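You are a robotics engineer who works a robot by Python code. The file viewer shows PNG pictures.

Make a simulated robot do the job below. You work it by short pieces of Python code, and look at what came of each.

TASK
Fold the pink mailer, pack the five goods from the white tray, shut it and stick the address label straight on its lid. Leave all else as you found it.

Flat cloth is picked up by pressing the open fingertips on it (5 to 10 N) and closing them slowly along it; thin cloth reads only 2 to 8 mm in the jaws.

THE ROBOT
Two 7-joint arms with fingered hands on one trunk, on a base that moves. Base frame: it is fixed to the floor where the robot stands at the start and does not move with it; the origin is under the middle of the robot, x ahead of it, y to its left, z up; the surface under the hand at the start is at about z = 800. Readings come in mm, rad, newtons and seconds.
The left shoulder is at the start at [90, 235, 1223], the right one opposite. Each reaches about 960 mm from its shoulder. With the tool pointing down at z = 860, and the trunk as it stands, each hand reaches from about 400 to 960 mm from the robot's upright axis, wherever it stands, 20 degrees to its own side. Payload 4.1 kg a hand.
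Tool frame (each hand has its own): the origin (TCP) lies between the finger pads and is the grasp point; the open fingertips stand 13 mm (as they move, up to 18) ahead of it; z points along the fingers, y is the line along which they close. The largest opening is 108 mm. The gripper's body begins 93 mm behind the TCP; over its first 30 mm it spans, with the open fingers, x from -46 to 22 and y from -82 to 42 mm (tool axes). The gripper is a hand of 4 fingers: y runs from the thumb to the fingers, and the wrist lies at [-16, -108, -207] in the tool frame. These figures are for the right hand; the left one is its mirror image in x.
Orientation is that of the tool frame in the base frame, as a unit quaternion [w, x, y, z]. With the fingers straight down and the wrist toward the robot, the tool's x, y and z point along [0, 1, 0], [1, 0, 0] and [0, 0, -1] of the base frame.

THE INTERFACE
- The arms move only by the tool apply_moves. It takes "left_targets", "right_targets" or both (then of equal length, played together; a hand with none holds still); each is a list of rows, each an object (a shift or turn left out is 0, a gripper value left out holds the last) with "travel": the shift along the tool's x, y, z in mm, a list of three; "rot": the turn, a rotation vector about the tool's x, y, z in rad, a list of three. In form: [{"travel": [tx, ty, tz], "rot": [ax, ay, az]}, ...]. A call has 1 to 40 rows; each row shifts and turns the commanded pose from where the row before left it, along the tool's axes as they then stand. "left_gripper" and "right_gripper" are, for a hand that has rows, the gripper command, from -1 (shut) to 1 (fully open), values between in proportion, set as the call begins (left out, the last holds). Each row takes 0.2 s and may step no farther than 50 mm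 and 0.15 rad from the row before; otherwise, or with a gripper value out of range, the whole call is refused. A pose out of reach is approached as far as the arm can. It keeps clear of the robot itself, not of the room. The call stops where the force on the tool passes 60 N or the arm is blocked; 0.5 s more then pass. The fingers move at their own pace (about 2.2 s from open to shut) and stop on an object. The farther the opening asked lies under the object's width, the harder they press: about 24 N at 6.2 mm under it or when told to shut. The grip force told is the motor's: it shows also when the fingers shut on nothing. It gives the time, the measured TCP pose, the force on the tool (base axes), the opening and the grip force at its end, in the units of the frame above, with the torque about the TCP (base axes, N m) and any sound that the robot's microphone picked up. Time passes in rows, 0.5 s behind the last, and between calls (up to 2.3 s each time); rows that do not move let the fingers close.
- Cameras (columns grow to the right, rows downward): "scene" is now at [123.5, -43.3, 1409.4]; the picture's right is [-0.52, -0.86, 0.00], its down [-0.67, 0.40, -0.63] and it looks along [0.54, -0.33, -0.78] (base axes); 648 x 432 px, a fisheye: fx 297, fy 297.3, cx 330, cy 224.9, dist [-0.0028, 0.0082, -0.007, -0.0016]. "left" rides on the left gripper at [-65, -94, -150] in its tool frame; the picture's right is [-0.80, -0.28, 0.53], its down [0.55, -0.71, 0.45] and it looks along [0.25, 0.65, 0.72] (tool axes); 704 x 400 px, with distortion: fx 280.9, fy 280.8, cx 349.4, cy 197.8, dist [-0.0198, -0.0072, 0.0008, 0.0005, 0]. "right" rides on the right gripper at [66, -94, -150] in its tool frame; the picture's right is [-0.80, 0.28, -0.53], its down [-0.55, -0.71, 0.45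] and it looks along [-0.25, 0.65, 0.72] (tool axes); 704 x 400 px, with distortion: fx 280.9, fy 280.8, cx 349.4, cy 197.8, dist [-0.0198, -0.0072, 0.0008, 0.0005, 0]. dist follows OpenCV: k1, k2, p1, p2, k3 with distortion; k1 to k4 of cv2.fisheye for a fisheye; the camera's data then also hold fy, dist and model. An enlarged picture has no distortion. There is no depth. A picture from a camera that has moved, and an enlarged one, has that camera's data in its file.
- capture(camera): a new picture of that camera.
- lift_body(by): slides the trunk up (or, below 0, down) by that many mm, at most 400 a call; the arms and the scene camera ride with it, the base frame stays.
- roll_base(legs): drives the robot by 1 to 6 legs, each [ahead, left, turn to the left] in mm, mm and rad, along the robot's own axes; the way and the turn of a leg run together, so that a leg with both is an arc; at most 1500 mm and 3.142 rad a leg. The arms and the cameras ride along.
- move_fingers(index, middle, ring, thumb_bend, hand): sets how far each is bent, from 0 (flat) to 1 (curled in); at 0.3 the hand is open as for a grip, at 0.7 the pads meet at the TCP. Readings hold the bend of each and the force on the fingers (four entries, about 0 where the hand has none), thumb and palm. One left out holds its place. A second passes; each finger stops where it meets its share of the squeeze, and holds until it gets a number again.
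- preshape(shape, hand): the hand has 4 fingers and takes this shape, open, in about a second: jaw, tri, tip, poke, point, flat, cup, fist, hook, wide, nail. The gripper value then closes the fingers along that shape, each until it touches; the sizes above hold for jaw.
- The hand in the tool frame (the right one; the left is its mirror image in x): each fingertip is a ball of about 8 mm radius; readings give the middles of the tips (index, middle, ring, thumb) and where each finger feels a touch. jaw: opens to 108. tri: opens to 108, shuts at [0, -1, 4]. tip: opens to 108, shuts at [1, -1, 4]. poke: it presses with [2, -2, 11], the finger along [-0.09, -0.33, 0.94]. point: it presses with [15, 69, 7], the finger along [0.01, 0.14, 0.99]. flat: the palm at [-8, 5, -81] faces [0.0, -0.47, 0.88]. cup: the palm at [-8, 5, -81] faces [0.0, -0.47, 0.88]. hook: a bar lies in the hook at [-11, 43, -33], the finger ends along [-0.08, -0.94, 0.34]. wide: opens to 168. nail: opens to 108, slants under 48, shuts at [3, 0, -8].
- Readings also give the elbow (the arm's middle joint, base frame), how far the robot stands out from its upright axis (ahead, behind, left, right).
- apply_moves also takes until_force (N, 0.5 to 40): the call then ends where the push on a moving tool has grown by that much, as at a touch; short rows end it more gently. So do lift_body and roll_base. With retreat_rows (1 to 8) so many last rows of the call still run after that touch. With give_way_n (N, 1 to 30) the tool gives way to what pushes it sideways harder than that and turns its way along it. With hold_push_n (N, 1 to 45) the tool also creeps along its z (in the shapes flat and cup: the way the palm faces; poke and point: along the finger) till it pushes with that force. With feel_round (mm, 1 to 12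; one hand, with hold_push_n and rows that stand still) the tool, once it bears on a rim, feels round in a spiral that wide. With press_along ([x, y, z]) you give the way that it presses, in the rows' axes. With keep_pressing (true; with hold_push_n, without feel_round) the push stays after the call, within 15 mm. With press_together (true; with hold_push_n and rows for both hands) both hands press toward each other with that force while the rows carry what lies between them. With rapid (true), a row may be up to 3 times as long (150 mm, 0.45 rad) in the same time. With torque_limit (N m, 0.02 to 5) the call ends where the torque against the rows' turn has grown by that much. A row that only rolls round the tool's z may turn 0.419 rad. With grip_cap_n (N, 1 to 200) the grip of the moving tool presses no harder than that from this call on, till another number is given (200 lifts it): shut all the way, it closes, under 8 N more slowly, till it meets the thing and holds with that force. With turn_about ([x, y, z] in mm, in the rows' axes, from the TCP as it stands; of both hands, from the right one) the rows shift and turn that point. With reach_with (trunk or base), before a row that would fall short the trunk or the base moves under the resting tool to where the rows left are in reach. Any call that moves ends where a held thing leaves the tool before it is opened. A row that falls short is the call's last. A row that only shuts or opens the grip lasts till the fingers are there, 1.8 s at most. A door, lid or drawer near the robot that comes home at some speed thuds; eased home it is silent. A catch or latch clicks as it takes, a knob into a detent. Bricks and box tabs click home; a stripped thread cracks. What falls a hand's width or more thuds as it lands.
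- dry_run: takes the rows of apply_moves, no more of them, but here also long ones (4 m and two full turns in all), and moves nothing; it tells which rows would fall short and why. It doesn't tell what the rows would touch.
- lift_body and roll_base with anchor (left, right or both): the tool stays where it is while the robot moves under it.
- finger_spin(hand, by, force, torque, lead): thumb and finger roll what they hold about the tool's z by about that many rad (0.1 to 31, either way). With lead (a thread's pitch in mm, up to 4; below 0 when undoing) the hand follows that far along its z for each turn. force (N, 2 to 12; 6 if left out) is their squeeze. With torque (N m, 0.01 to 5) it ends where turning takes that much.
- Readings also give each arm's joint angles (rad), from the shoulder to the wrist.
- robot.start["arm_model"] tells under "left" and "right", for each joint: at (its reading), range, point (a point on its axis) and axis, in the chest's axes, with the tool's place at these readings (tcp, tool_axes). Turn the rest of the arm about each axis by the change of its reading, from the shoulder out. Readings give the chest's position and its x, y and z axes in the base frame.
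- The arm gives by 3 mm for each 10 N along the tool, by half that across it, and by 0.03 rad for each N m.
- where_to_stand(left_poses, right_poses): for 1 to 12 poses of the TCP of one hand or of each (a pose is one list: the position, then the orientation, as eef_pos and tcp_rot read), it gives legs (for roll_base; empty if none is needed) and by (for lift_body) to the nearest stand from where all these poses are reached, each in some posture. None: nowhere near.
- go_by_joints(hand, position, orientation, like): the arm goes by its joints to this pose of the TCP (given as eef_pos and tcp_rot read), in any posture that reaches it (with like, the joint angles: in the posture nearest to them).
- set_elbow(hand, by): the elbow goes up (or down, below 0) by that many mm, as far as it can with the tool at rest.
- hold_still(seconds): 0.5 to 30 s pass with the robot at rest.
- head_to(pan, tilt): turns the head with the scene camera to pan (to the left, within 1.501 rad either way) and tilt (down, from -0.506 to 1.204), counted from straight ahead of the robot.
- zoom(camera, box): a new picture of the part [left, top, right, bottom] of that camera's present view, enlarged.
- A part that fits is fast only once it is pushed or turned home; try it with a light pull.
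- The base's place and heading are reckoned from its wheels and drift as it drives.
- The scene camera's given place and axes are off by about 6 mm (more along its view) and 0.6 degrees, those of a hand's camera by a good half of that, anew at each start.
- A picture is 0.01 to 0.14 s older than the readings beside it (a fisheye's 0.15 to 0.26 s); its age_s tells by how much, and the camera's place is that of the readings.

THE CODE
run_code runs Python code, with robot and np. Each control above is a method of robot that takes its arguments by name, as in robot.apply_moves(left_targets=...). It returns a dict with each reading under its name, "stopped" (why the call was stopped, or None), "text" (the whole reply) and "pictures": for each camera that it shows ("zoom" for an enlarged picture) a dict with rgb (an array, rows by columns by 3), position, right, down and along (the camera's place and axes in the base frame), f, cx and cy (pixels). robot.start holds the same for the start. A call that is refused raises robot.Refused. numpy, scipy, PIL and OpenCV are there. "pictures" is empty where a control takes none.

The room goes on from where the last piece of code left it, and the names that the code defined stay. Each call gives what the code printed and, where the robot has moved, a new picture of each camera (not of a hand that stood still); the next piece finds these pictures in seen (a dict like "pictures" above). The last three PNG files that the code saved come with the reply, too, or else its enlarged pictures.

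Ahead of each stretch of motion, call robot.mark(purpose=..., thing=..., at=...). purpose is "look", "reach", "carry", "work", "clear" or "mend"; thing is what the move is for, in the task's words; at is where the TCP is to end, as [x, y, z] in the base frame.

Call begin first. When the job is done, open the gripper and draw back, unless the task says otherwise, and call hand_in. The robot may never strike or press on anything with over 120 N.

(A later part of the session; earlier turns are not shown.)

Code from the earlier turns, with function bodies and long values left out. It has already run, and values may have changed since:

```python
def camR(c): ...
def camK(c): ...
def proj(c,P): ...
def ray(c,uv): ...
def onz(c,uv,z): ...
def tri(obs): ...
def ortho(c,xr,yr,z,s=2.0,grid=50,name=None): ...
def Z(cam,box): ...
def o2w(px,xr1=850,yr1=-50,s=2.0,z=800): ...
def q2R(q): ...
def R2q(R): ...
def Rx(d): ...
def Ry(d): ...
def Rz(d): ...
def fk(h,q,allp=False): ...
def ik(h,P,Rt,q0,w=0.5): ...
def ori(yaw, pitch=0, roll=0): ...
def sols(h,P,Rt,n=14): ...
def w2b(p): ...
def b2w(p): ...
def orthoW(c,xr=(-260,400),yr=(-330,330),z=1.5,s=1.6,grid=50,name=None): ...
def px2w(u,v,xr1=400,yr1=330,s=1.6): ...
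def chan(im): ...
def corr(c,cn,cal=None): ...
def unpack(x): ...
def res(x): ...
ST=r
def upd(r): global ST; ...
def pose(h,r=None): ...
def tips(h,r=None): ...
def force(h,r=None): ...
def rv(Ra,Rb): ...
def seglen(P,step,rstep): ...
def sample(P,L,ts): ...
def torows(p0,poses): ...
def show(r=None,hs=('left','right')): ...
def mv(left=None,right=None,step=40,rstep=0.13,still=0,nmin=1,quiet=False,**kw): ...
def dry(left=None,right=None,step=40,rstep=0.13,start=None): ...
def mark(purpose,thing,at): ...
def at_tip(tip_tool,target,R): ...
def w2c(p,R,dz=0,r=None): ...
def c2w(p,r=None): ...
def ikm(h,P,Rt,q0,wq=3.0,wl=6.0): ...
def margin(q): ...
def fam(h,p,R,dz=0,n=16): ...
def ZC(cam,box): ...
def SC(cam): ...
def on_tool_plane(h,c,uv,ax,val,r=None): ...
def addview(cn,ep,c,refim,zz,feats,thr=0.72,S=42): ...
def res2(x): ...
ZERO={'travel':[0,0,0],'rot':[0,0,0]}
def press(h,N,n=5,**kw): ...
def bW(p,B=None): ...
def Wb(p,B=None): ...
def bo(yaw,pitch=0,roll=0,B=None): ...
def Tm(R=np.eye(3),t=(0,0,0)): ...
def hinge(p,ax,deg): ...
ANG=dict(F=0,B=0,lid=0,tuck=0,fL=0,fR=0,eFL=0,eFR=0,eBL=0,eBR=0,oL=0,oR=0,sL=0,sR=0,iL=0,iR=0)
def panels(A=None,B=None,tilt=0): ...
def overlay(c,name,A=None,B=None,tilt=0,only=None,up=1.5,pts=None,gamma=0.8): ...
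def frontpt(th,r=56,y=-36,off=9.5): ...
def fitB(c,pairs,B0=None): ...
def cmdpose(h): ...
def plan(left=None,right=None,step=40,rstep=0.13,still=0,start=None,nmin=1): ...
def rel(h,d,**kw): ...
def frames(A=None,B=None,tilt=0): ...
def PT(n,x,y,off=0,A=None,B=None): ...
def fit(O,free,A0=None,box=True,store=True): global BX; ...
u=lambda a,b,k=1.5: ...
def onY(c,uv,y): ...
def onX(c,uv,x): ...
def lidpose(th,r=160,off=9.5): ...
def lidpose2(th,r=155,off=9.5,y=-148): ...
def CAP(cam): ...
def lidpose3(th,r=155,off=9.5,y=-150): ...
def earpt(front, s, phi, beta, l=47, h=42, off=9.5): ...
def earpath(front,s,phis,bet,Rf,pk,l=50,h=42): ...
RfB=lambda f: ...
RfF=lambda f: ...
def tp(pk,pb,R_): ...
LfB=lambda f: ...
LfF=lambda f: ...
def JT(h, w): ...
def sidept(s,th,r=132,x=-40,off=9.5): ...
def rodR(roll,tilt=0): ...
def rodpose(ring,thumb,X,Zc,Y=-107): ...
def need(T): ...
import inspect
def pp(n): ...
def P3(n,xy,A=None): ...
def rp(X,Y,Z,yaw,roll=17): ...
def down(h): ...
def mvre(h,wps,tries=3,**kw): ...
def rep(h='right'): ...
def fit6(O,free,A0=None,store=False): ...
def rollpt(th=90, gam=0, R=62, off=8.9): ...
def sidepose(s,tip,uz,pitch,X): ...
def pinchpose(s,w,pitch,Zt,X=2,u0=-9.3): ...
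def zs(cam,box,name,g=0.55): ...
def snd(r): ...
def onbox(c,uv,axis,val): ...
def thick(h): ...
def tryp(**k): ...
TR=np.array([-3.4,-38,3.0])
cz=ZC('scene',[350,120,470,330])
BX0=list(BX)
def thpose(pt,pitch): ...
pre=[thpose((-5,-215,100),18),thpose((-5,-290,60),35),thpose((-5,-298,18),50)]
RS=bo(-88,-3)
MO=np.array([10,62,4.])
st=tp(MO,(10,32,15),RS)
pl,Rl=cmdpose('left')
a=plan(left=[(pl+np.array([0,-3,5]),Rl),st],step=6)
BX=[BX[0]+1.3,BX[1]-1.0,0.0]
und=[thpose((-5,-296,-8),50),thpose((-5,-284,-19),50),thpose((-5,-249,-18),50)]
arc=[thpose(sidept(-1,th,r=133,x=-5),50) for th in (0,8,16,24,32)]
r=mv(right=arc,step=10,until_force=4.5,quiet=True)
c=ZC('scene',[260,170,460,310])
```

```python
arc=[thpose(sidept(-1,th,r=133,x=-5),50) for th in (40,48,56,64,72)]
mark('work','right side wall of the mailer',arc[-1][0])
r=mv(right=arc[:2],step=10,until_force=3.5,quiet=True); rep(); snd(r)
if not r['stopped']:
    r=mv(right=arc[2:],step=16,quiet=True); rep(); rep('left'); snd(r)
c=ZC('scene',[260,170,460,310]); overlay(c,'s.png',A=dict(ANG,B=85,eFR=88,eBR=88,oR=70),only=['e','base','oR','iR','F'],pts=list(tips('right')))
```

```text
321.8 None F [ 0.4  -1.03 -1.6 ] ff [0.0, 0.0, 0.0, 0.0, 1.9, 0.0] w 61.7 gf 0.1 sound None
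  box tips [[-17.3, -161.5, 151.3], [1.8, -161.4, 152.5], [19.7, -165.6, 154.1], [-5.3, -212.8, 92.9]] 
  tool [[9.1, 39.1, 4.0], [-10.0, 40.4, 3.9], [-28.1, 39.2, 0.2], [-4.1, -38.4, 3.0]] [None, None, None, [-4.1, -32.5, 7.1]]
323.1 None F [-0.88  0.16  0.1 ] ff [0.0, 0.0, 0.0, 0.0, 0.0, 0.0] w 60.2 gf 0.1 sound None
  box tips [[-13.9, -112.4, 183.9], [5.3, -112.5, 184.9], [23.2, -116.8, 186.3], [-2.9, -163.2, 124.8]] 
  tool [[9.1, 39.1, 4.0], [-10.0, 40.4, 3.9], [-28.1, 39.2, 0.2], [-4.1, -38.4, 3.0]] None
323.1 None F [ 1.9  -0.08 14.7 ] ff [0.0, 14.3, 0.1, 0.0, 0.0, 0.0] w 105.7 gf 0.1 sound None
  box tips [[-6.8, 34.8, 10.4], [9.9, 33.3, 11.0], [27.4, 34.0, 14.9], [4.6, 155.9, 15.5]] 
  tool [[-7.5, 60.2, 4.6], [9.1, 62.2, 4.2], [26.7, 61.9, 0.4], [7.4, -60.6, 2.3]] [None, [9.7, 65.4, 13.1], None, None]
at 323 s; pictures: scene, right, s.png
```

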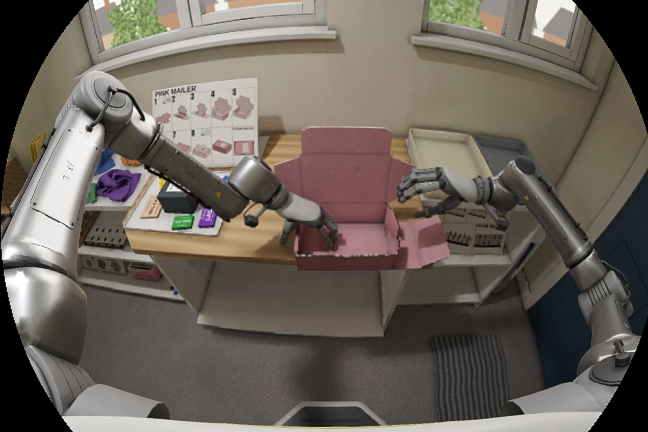

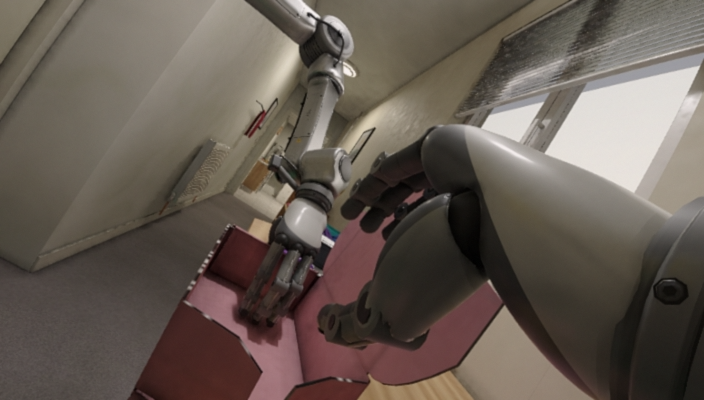

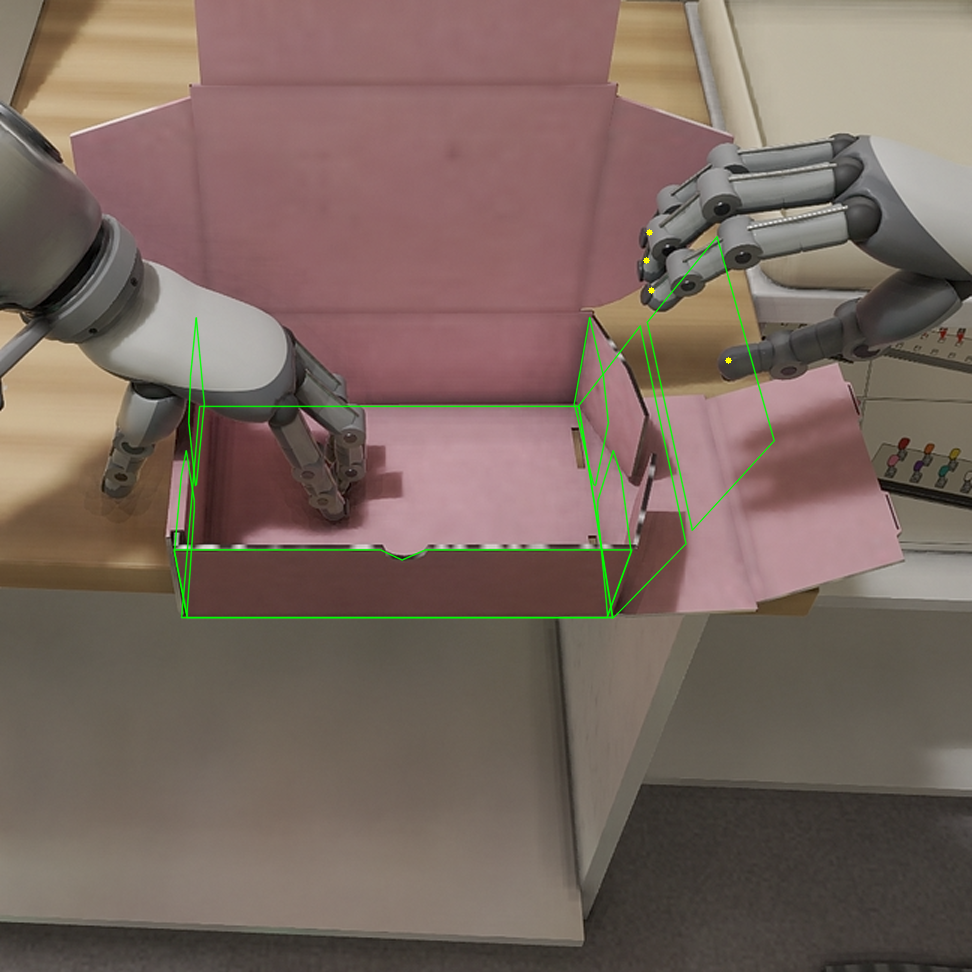

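```python
O=[(c,'oR',(-74.5,-188.5),u(756,610)),(c,'oR',(74.5,-188.5),u(703,393)),(c,'iR',(-69,-266),u(903,560)),(c,'iR',(69,-266),u(838,364)),(c,'F',(-74.5,112),u(186,616)),(c,'F',(-74.5,-112),u(612,615)),(c,'F',(-147.5,112),u(176,546)),(c,'F',(-147.5,-112),u(637,546)),(c,'base',(39,-109.3),u(580,448))]
fit(O,['oR','sR','F'],A0=dict(oR=6,sR=28,iR=0))
for xy,n in (((0,-188.5),'oR'),((0,-266),'iR')): print(P3(n,xy).round(1))
TO=np.array([-7.4,-60.6,2.3])
def th2(uz,pitch,X=-8): return tp(TO,(X,-115+uz[0],uz[1]),bo(88,pitch))
def under(th,r=66,off=9.5): t=np.radians(th); return (-r*np.cos(t)-off*np.sin(t),1+r*np.sin(t)-off*np.cos(t))
out=[th2((-120,125),52),th2((-185,75),55),th2((-175,22),55),th2((-115,17),55)]
ins=[th2((-88,17),55),th2(under(22),55)]
arc=[th2(under(t),55-(t-22)*0.2) for t in (30,38,46,54,62,70,80)]
tryp(right=out+ins+arc); print(under(22),under(80))
```

```text
{'oR': 6.0, 'sR': 20.6, 'F': 85.2} box [-169.9  -36.     0.1] res [1.5 1.6 1.  0.6 2.1 1.4 0.6 1.2 1.3]
[   0.  -188.1    8.5]
[   0.  -257.5   43.2]
every row is in reach
(np.float64(-64.75289703885913), np.float64(16.915788547065713)) (np.float64(-20.816453379633383), np.float64(64.34765401096989))
at 323 s; pictures: scene
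```

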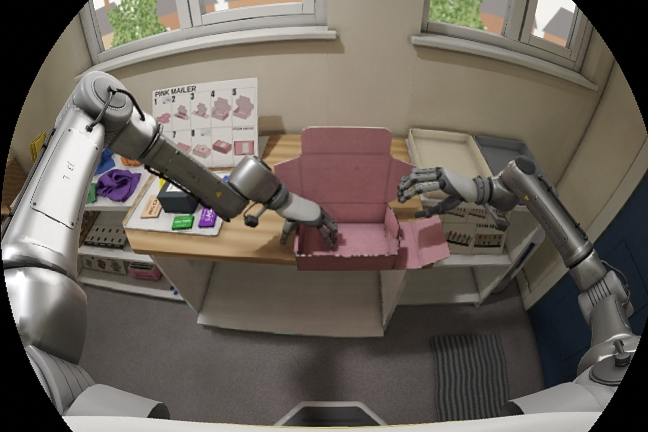

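```python
out=[th2((-120,120),52),th2((-182,70),55),th2((-172,22),55),th2((-130,19),55)]
mark('mend','right side wall of the mailer',out[-1][0])
r=mv(right=out,step=32,right_gripper=1.0,quiet=True); rep()
ins=[th2((-104,33),55),th2((-84,27),55),th2(under(24),55),th2(under(31),53),th2(under(38),52)]
mark('work','right side wall of the mailer',ins[-1][0])
r=mv(right=ins,step=8,until_force=9,quiet=True); rep(); rep('left'); snd(r)
c=ZC('scene',[260,170,460,310]); overlay(c,'s.png',A=dict(ANG,B=85,eFR=80,eBR=80,oR=38,sR=35),only=['e','base','oR','iR','F'],pts=list(tips('right')))
```

```text
325.7 None F [-0.16 -0.15 -0.3 ] ff [0.1, 0.0, 0.1, 0.0, 0.0, 0.0] w 105.1 gf 0.0 sound None
  box tips [[-22.3, -173.1, 115.5], [-6.6, -172.9, 117.7], [13.2, -175.7, 118.7], [-10.4, -245.1, 18.1]] 
  tool [[7.6, 59.7, 4.3], [-8.1, 61.9, 3.6], [-28.0, 61.5, 1.4], [-6.8, -61.2, 1.6]] None
329.7 None F [-1.38 -7.89 -4.8 ] ff [0.1, 0.0, 0.1, 0.0, 9.0, 0.1] w 103.9 gf 0.0 sound None
  box tips [[-19.3, -100.1, 128.0], [-3.6, -99.9, 130.1], [16.2, -102.6, 131.1], [-7.2, -178.9, 33.4]] 
  tool [[7.6, 59.7, 4.3], [-8.1, 61.9, 3.6], [-28.0, 61.5, 1.4], [-7.7, -63.0, 1.2]] [None, None, None, [-7.8, -56.9, 0.9]]
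329.7 None F [-1.12  5.71 20.4 ] ff [0.0, 20.0, 0.1, 0.0, 0.1, 0.1] w 104.2 gf 0.0 sound None
  box tips [[-8.0, 36.4, 13.9], [8.9, 39.6, 13.5], [26.2, 35.4, 18.4], [3.8, 157.4, 18.4]] 
  tool [[-7.5, 60.2, 4.6], [9.5, 57.4, 5.2], [26.7, 61.9, 0.4], [7.4, -60.6, 2.3]] [None, [9.1, 59.2, 13.1], None, None]
at 330 s; pictures: scene, right, left, s.png
```

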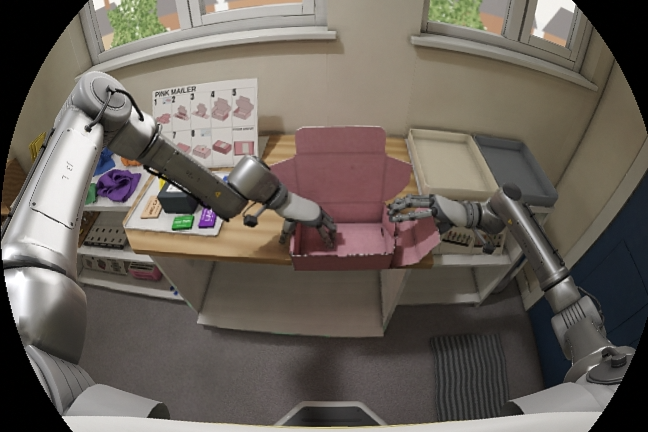

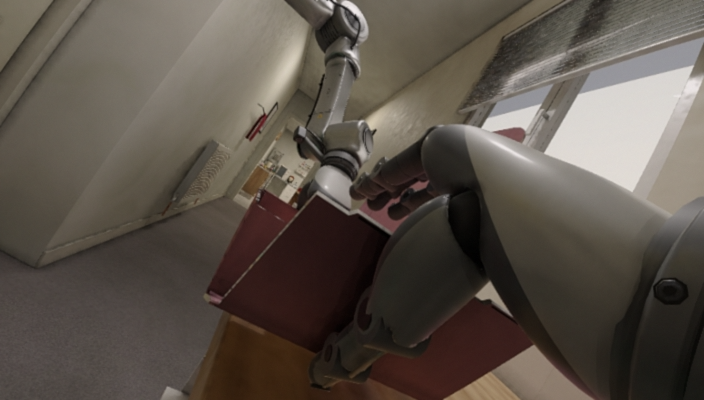

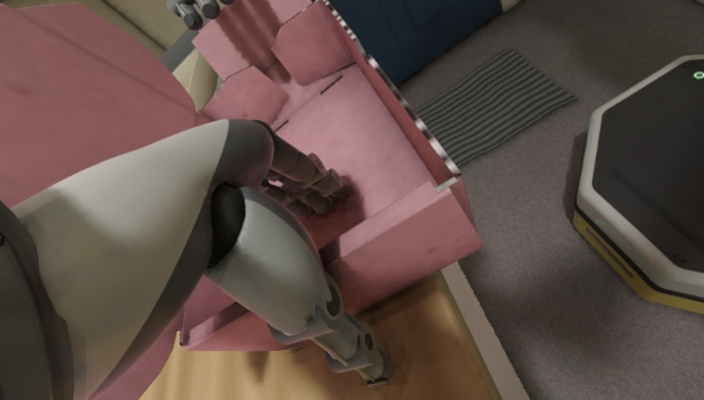

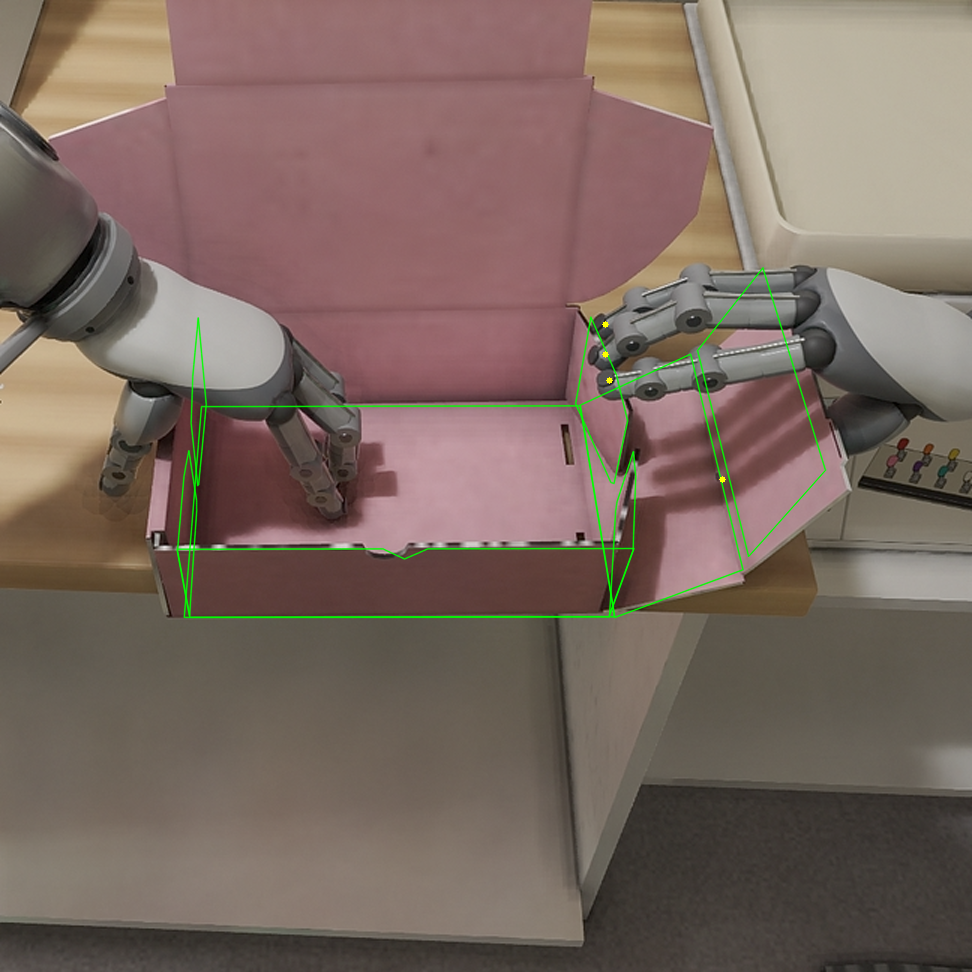

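```python
BX[1]+=8
back=[th2((-88,25),58),th2((-108,21),66),th2((-116,19),74)]
mark('mend','right side wall of the mailer',back[-1][0])
tryp(right=back+[th2(under(t),74) for t in (22,45,80)])
r=mv(right=back,step=14,quiet=True); rep(); rep('left'); snd(r)
TLo=np.array([7.4,-60.6,2.3]); MLo=np.array([9.6,61.5,4.2]); RS=bo(-88,8)
pl,Rl=cmdpose('left')
w_=[(pl+np.array([0,0,55.]),Rl),(pl+np.array([-3,-15,92.]),bo(-88,0)),tp(MLo,(-2,-150,112),RS),tp(MLo,(-2,-158,92),RS)]
if tryp(left=w_+[tp(MLo,(-2,-158,24),RS)]):
    mark('reach','right ears of the mailer',w_[-1][0])
    r=mv(left=w_,step=35,quiet=True); rep('left')
    c=ZC('scene',[260,170,460,310]); overlay(c,'s.png',A=dict(ANG,B=85,eFR=70,eBR=70,oR=8,sR=28),only=['e','base','oR','iR','F'],pts=list(tips('left')))
    cl=CAP('left'); overlay(cl,'l.png',A=dict(ANG,B=85,eFR=70,eBR=70,oR=8,sR=28),only=['eFR','eBR','base','oR','iR','F'])
```

```text
every row is in reach
331.4 None F [0.65 0.29 0.4 ] ff [0.1, 0.1, 0.0, 0.1, 0.1, 0.0] w 108.1 gf 0.0 sound None
  box tips [[-23.7, -194.5, 132.7], [-8.0, -195.1, 135.2], [11.8, -197.9, 135.5], [-8.1, -230.5, 15.7]] 
  tool [[7.6, 59.7, 4.3], [-8.1, 61.9, 3.6], [-28.0, 61.5, 1.4], [-8.1, -62.7, 1.9]] None
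331.4 None F [ 0.4   0.43 13.8 ] ff [0.2, 14.4, 0.1, 0.0, 0.0, 0.0] w 105.8 gf 0.0 sound None
  box tips [[-8.1, 28.1, 10.8], [9.2, 22.6, 12.4], [26.1, 27.2, 15.2], [3.5, 149.2, 16.3]] 
  tool [[-7.5, 60.2, 4.6], [9.7, 66.2, 3.0], [26.7, 61.9, 0.4], [7.4, -60.6, 2.3]] [None, [11.0, 69.3, 11.1], None, None]
every row is in reach
333.5 None F [0.18 0.47 0.4 ] ff [0.1, 0.0, 0.0, 0.1, 0.0, 0.0] w 105.7 gf 0.1 sound None
  box tips [[-19.1, -156.3, 83.1], [-1.9, -157.2, 82.9], [15.2, -156.5, 87.0], [-8.2, -35.6, 72.4]] 
  tool [[-7.5, 60.2, 4.6], [9.7, 61.6, 4.7], [26.7, 61.9, 0.4], [7.4, -60.6, 2.3]] None
at 334 s; pictures: scene, right, left, s.png, l.png
```

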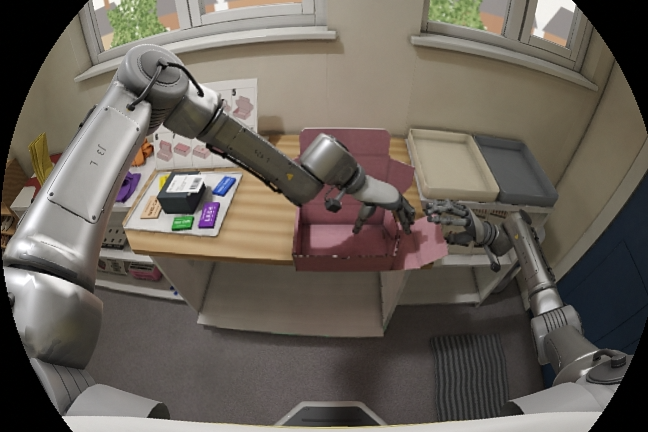

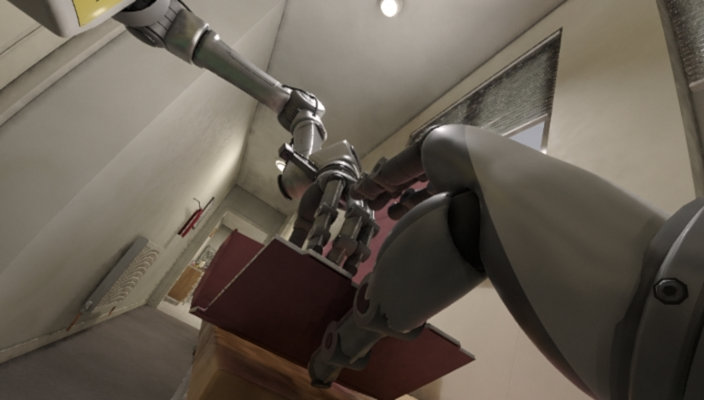

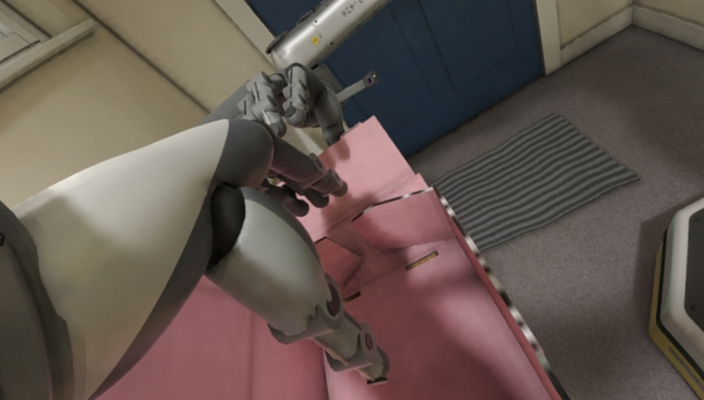

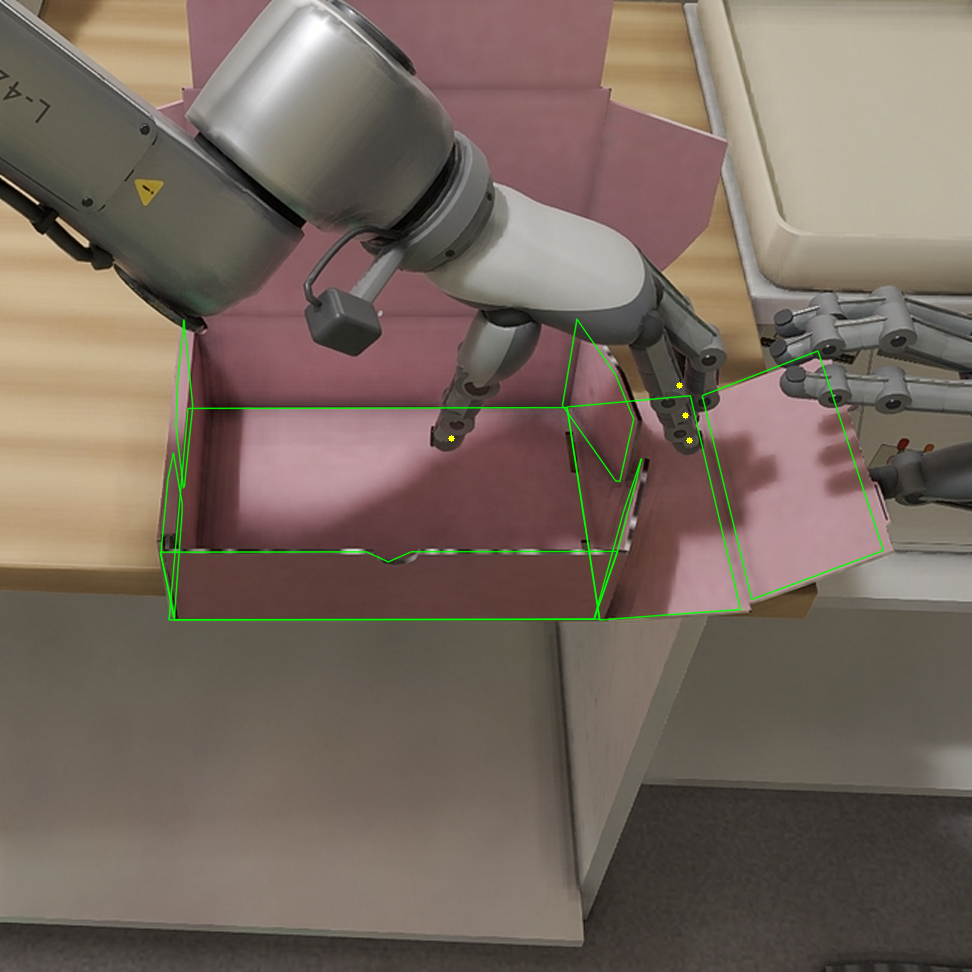

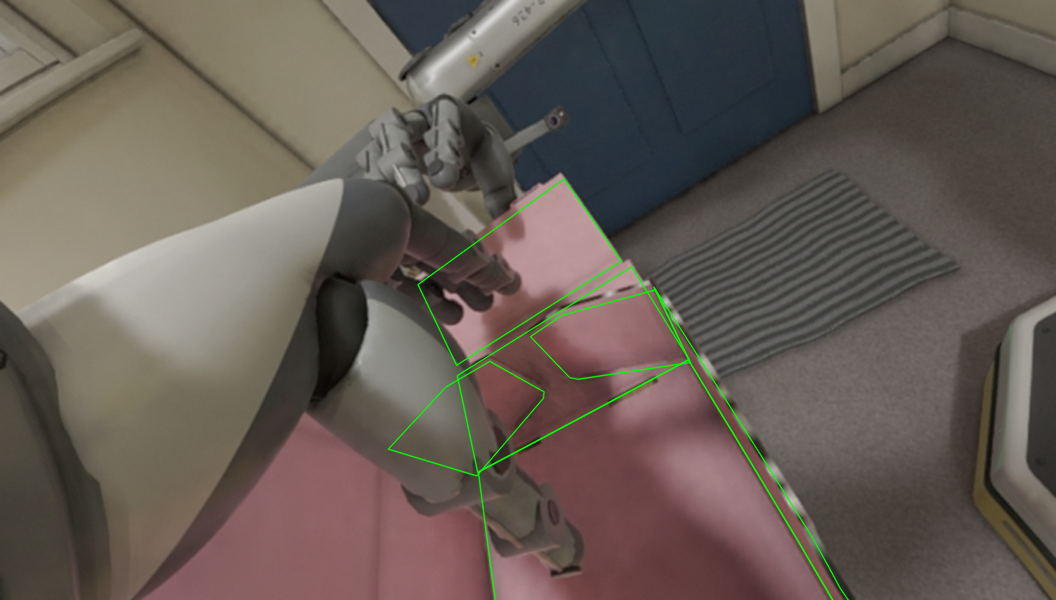

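```python
BX[1]-=2.5
tg=tp(TLo,(-8,-36,13),RS)
r=mv(left=[tp(TLo,(-8,-36,60),RS),tg],step=22,quiet=True); rep('left')
mark('work','right ears of the mailer',tg[0])
r=upd(robot.apply_moves(left_targets=torows(cmdpose('left'),[(cmdpose('left')[0]+np.array([0,0,-3.]),cmdpose('left')[1])])+[ZERO]*3,hold_push_n=8,press_along=down('left'),keep_pressing=True)); rep('left')
r=upd(robot.apply_moves(left_targets=[ZERO]*7,left_gripper=45/54-1,grip_cap_n=12,hold_push_n=8,press_along=down('left'),keep_pressing=True)); rep('left'); rep()
c=ZC('scene',[260,170,460,310]); overlay(c,'s.png',A=dict(ANG,B=85,eFR=100,eBR=100,oR=8,sR=28),only=['e','base','oR','iR','F'],pts=list(tips('left')))
```

```text
334.6 None F [-0.21 -0.37 -1.  ] ff [0.4, 0.0, 0.0, 0.0, 0.0, 0.0] w 105.7 gf 0.1 sound None
  box tips [[-18.8, -155.6, 26.4], [-1.6, -156.4, 26.6], [15.4, -155.4, 31.0], [-8.5, -35.3, 11.3]] 
  tool [[-7.5, 60.2, 4.6], [9.7, 61.6, 4.7], [26.7, 61.9, 0.4], [7.4, -60.6, 2.3]] [[-9.9, 35.8, -40.5], None, None, None]
335.6 None F [-0.78 -1.99  6.5 ] ff [0.2, 0.0, 0.0, 0.1, 6.3, 0.0] w 105.7 gf 0.1 sound None
  box tips [[-18.6, -156.0, 22.4], [-1.4, -156.7, 22.6], [15.6, -155.7, 27.1], [-8.5, -35.4, 8.9]] 
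  tool [[-7.5, 60.2, 4.6], [9.7, 61.6, 4.7], [26.7, 61.9, 0.4], [7.4, -60.6, 2.3]] [None, None, None, [5.7, -67.7, 8.7]]
337.6 None F [ 0.47 -1.63  0.7 ] ff [0.3, 0.0, 0.2, 0.1, 0.0, 0.0] w 37.7 gf 6.4 sound None
  box tips [[-21.4, -115.3, 18.0], [-3.2, -118.4, 17.9], [13.8, -119.3, 20.9], [-14.9, -75.4, 14.0]] 
  tool [[-8.1, 20.8, 2.7], [9.9, 24.5, 3.4], [26.9, 26.5, 0.8], [-0.1, -19.0, 1.1]] None
337.6 None F [ 0.16  0.88 -0.6 ] ff [0.0, 0.0, 0.0, 0.1, 0.1, 0.1] w 108.1 gf 0.0 sound None
  box tips [[-23.2, -193.3, 134.0], [-7.5, -193.8, 136.4], [12.3, -196.7, 136.8], [-7.9, -229.3, 17.0]] 
  tool [[7.6, 59.7, 4.3], [-8.1, 61.9, 3.6], [-28.0, 61.5, 1.4], [-8.1, -62.7, 1.9]] None
at 338 s; pictures: scene, left, s.png
```

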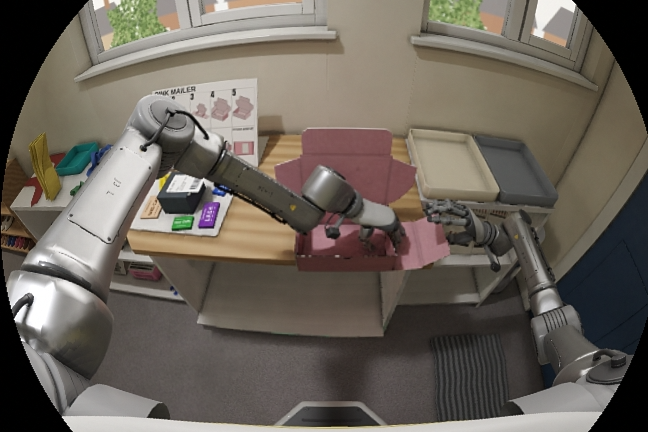

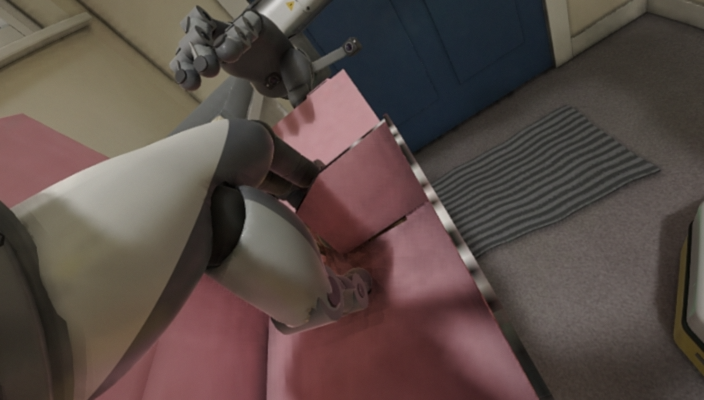

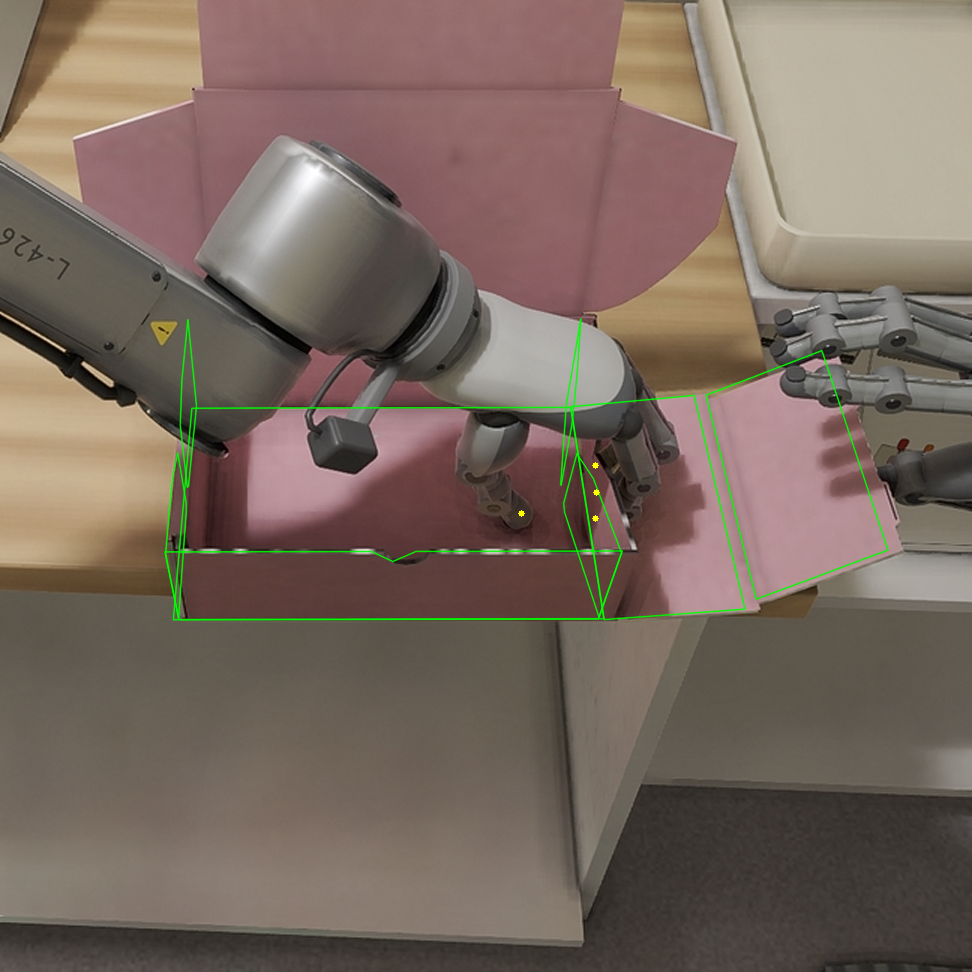

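```python
BX[1]-=6
FL=np.array(ST['left_fingertips']); RS=bo(-88,22)
tg=tp(FL[3],(-14,-67,9),RS)
r=mvre('left',[tg],step=6,rstep=0.07,still=3,hold_push_n=9,press_along=down('left'),keep_pressing=True); rep('left')
ins=[th2((-104,30),72),th2((-84,27),72),th2(under(24),72),th2(under(32),72),th2(under(40),72)]
mark('work','right side wall of the mailer',ins[-1][0])
r=mv(right=ins,step=10,until_force=7,quiet=True); rep(); rep('left'); snd(r)
c=ZC('scene',[260,170,460,310]); overlay(c,'s.png',A=dict(ANG,B=85,eFR=100,eBR=100,oR=40,sR=28),only=['e','base','oR','iR','F'],pts=list(tips('right')))
```

```text
re-issue
341.7 None F [ 1.81 -1.25 11.2 ] ff [0.1, 0.1, 0.0, 0.1, 11.2, 0.0] w 42.8 gf 0.1 sound None
  box tips [[-21.0, -110.1, 33.3], [-1.8, -110.1, 33.7], [14.9, -108.8, 38.2], [-11.8, -57.1, 13.3]] 
  tool [[-9.1, 29.9, 4.5], [10.1, 30.5, 4.4], [26.9, 31.4, -0.1], [1.6, -26.5, 3.3]] [None, None, None, [-2.0, -31.3, 13.7]]
345.0 None F [-0.56 -0.58 -1.4 ] ff [0.1, 0.0, 0.0, 0.1, 1.5, 0.0] w 105.1 gf 0.0 sound None
  box tips [[-21.0, -132.9, 148.2], [-5.3, -133.3, 150.4], [14.5, -136.2, 150.6], [-8.2, -172.5, 33.8]] 
  tool [[7.6, 59.7, 4.3], [-8.1, 61.9, 3.6], [-28.0, 61.5, 1.4], [-6.9, -61.1, 2.3]] [None, None, None, [-7.4, -55.5, 5.9]]
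345.0 None F [-0.67 -0.92  9.2 ] ff [0.1, 0.1, 0.2, 0.0, 9.7, 0.1] w 47.5 gf 0.0 sound None
  box tips [[-22.1, -110.1, 35.9], [-2.9, -110.0, 36.2], [13.8, -108.6, 40.7], [-12.6, -51.1, 13.2]] 
  tool [[-9.1, 29.9, 4.5], [10.1, 30.5, 4.4], [26.9, 31.4, -0.1], [2.2, -33.0, 3.4]] [None, None, None, [-1.1, -37.3, 13.0]]
at 345 s; pictures: scene, right, left, s.png
```

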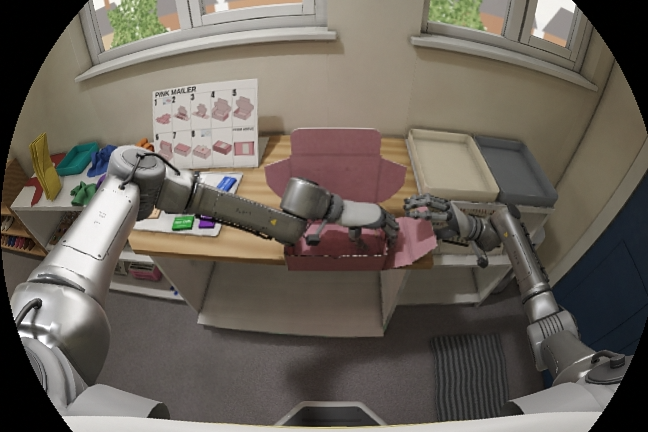

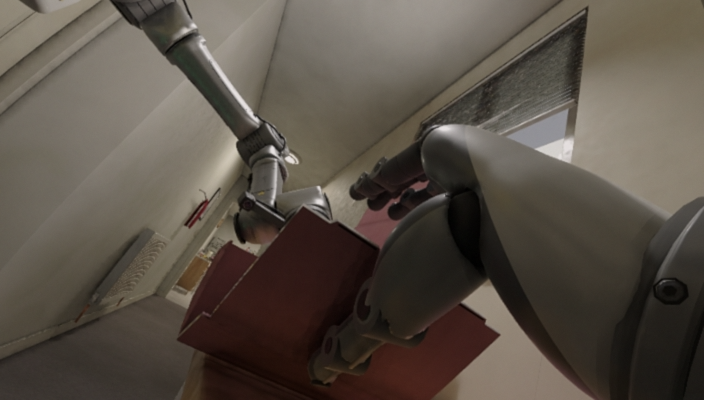

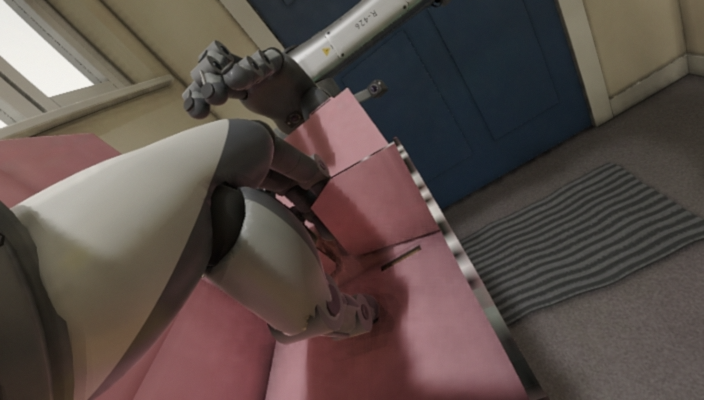

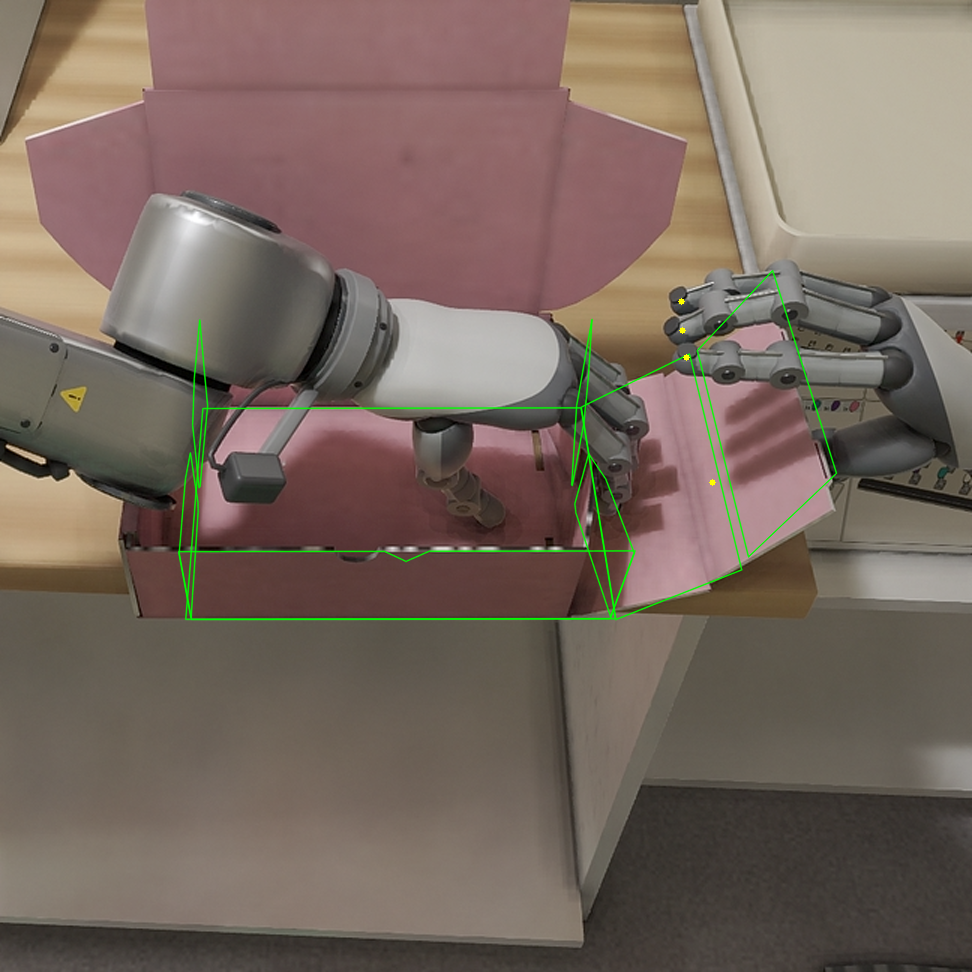

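```python
O=[(c,'oR',(-74.5,-188.5),u(709,589)),(c,'oR',(74.5,-188.5),u(663,373)),(c,'iR',(-69,-266),u(834,511)),(c,'F',(-74.5,112),u(143,616)),(c,'F',(-74.5,-112),u(568,616)),(c,'F',(-147.5,112),u(131,548)),(c,'F',(-147.5,-112),u(588,548)),(c,'base',(39,-109.3),u(538,450))]
fit(O,['oR','sR','F'],A0=dict(oR=22,sR=28,iR=0))
print(np.array([Wb(t) for t in tips('left')]).round(1), Wb(tips('right')[3]).round(1))
pl,Rl=cmdpose('left'); d=-Rl[:,1]*18
r=upd(robot.apply_moves(left_targets=torows((pl,Rl),[(pl+d*k,Rl) for k in (0.35,0.7,1.0)])+[ZERO]*4,left_gripper=12/54-1,grip_cap_n=8,hold_push_n=10,press_along=down('left'),keep_pressing=True)); rep('left'); rep()
c=ZC('scene',[260,170,460,310]); overlay(c,'s.png',A=dict(ANG,B=85,eFR=110,eBR=110),only=['e','base','oR','iR','F'],pts=list(tips('right')))
```

```text
{'oR': 22.4, 'sR': 27.8, 'F': 85.0} box [-168.7  -13.1    0. ] res [0.9 1.  0.2 2.2 1.4 0.3 0.8 0.8]
[[ -23.1 -133.5   35.9]
 [  -3.9 -133.4   36.2]
 [  12.8 -132.1   40.7]
 [ -13.7  -74.5   13.2]] [  -9.1 -195.9   33.8]
346.9 None F [-0.97 -2.78 11.8 ] ff [0.0, 0.0, 0.1, 0.1, 13.2, 0.1] w 46.5 gf 0.0 sound None
  box tips [[-23.5, -117.1, 34.5], [-4.3, -117.0, 34.8], [12.5, -115.6, 39.3], [-14.5, -60.6, 14.3]] 
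  tool [[-9.1, 29.9, 4.5], [10.1, 30.5, 4.4], [26.9, 31.4, -0.1], [1.6, -29.7, 2.1]] [None, None, None, [-1.1, -33.5, 11.6]]
346.9 None F [ 0.22 -0.04 -0.6 ] ff [0.0, 0.0, 0.1, 0.0, 0.8, 0.0] w 102.7 gf 0.0 sound None
  box tips [[-22.4, -156.4, 148.4], [-6.7, -156.9, 150.7], [13.2, -159.6, 150.9], [-9.5, -195.4, 35.5]] 
  tool [[7.6, 59.7, 4.3], [-8.1, 61.9, 3.6], [-28.0, 61.5, 1.4], [-6.7, -59.6, 2.2]] [None, None, None, [-7.2, -52.9, 5.9]]
at 347 s; pictures: scene, left, s.png
```

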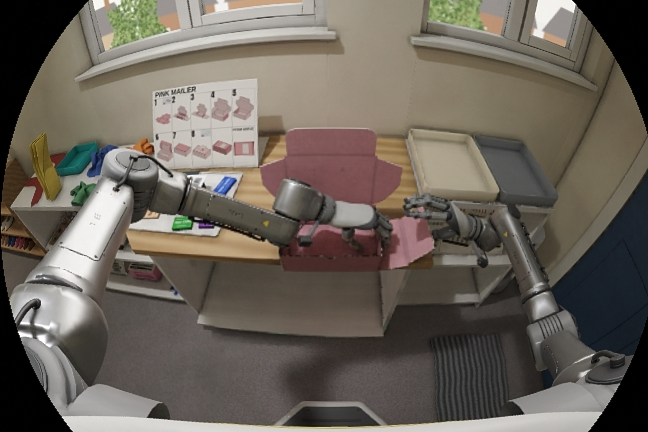

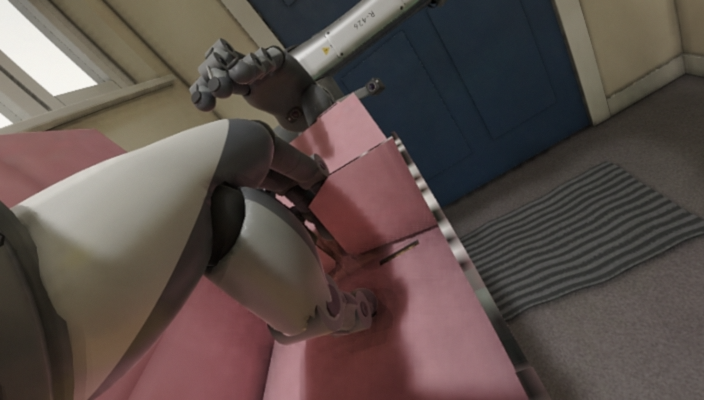

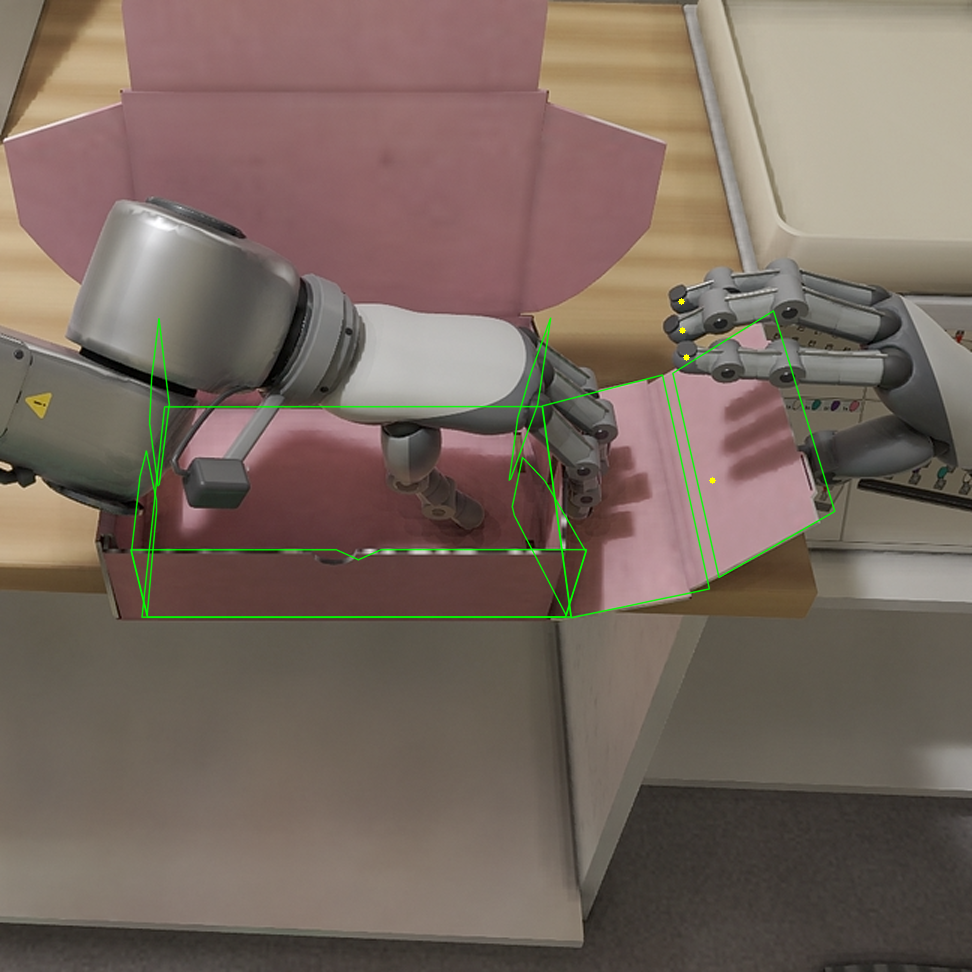

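```python
BX[1]+=13.5
pl,Rl=cmdpose('left'); d=np.array([0,0,-5.])
r=upd(robot.apply_moves(left_targets=torows((pl,Rl),[(pl+d*k,Rl) for k in (0.5,1.0)])+[ZERO]*4,left_gripper=14/54-1,grip_cap_n=200,hold_push_n=10,press_along=down('left'),keep_pressing=True)); rep('left'); rep()
c=ZC('scene',[250,170,450,310]); overlay(c,'s.png',A=dict(ANG,B=85,eFR=110,eBR=110),only=['e','base','oR','iR','F'],pts=list(tips('right')))
```

```text
348.5 None F [-0.3  -2.58 12.  ] ff [0.1, 0.0, 0.1, 0.1, 12.3, 0.0] w 46.8 gf 0.1 sound None
  box tips [[-24.0, -130.5, 34.1], [-4.8, -130.3, 34.5], [12.0, -128.9, 39.1], [-13.5, -73.1, 12.7]] 
  tool [[-9.1, 29.9, 4.5], [10.1, 30.5, 4.4], [26.9, 31.4, -0.1], [3.3, -31.0, 3.0]] [None, None, None, [-0.8, -34.4, 13.4]]
348.5 None F [-0.23 -0.27 -0.6 ] ff [0.0, 0.0, 0.0, 0.0, 0.7, 0.0] w 101.9 gf 0.1 sound None
  box tips [[-22.3, -169.9, 148.4], [-6.6, -170.3, 150.7], [13.3, -173.1, 150.9], [-9.5, -208.9, 35.5]] 
  tool [[7.6, 59.7, 4.3], [-8.1, 61.9, 3.6], [-28.0, 61.5, 1.4], [-6.7, -59.6, 2.2]] [None, None, None, [-6.9, -52.5, 4.9]]
at 349 s; pictures: scene, s.png
```

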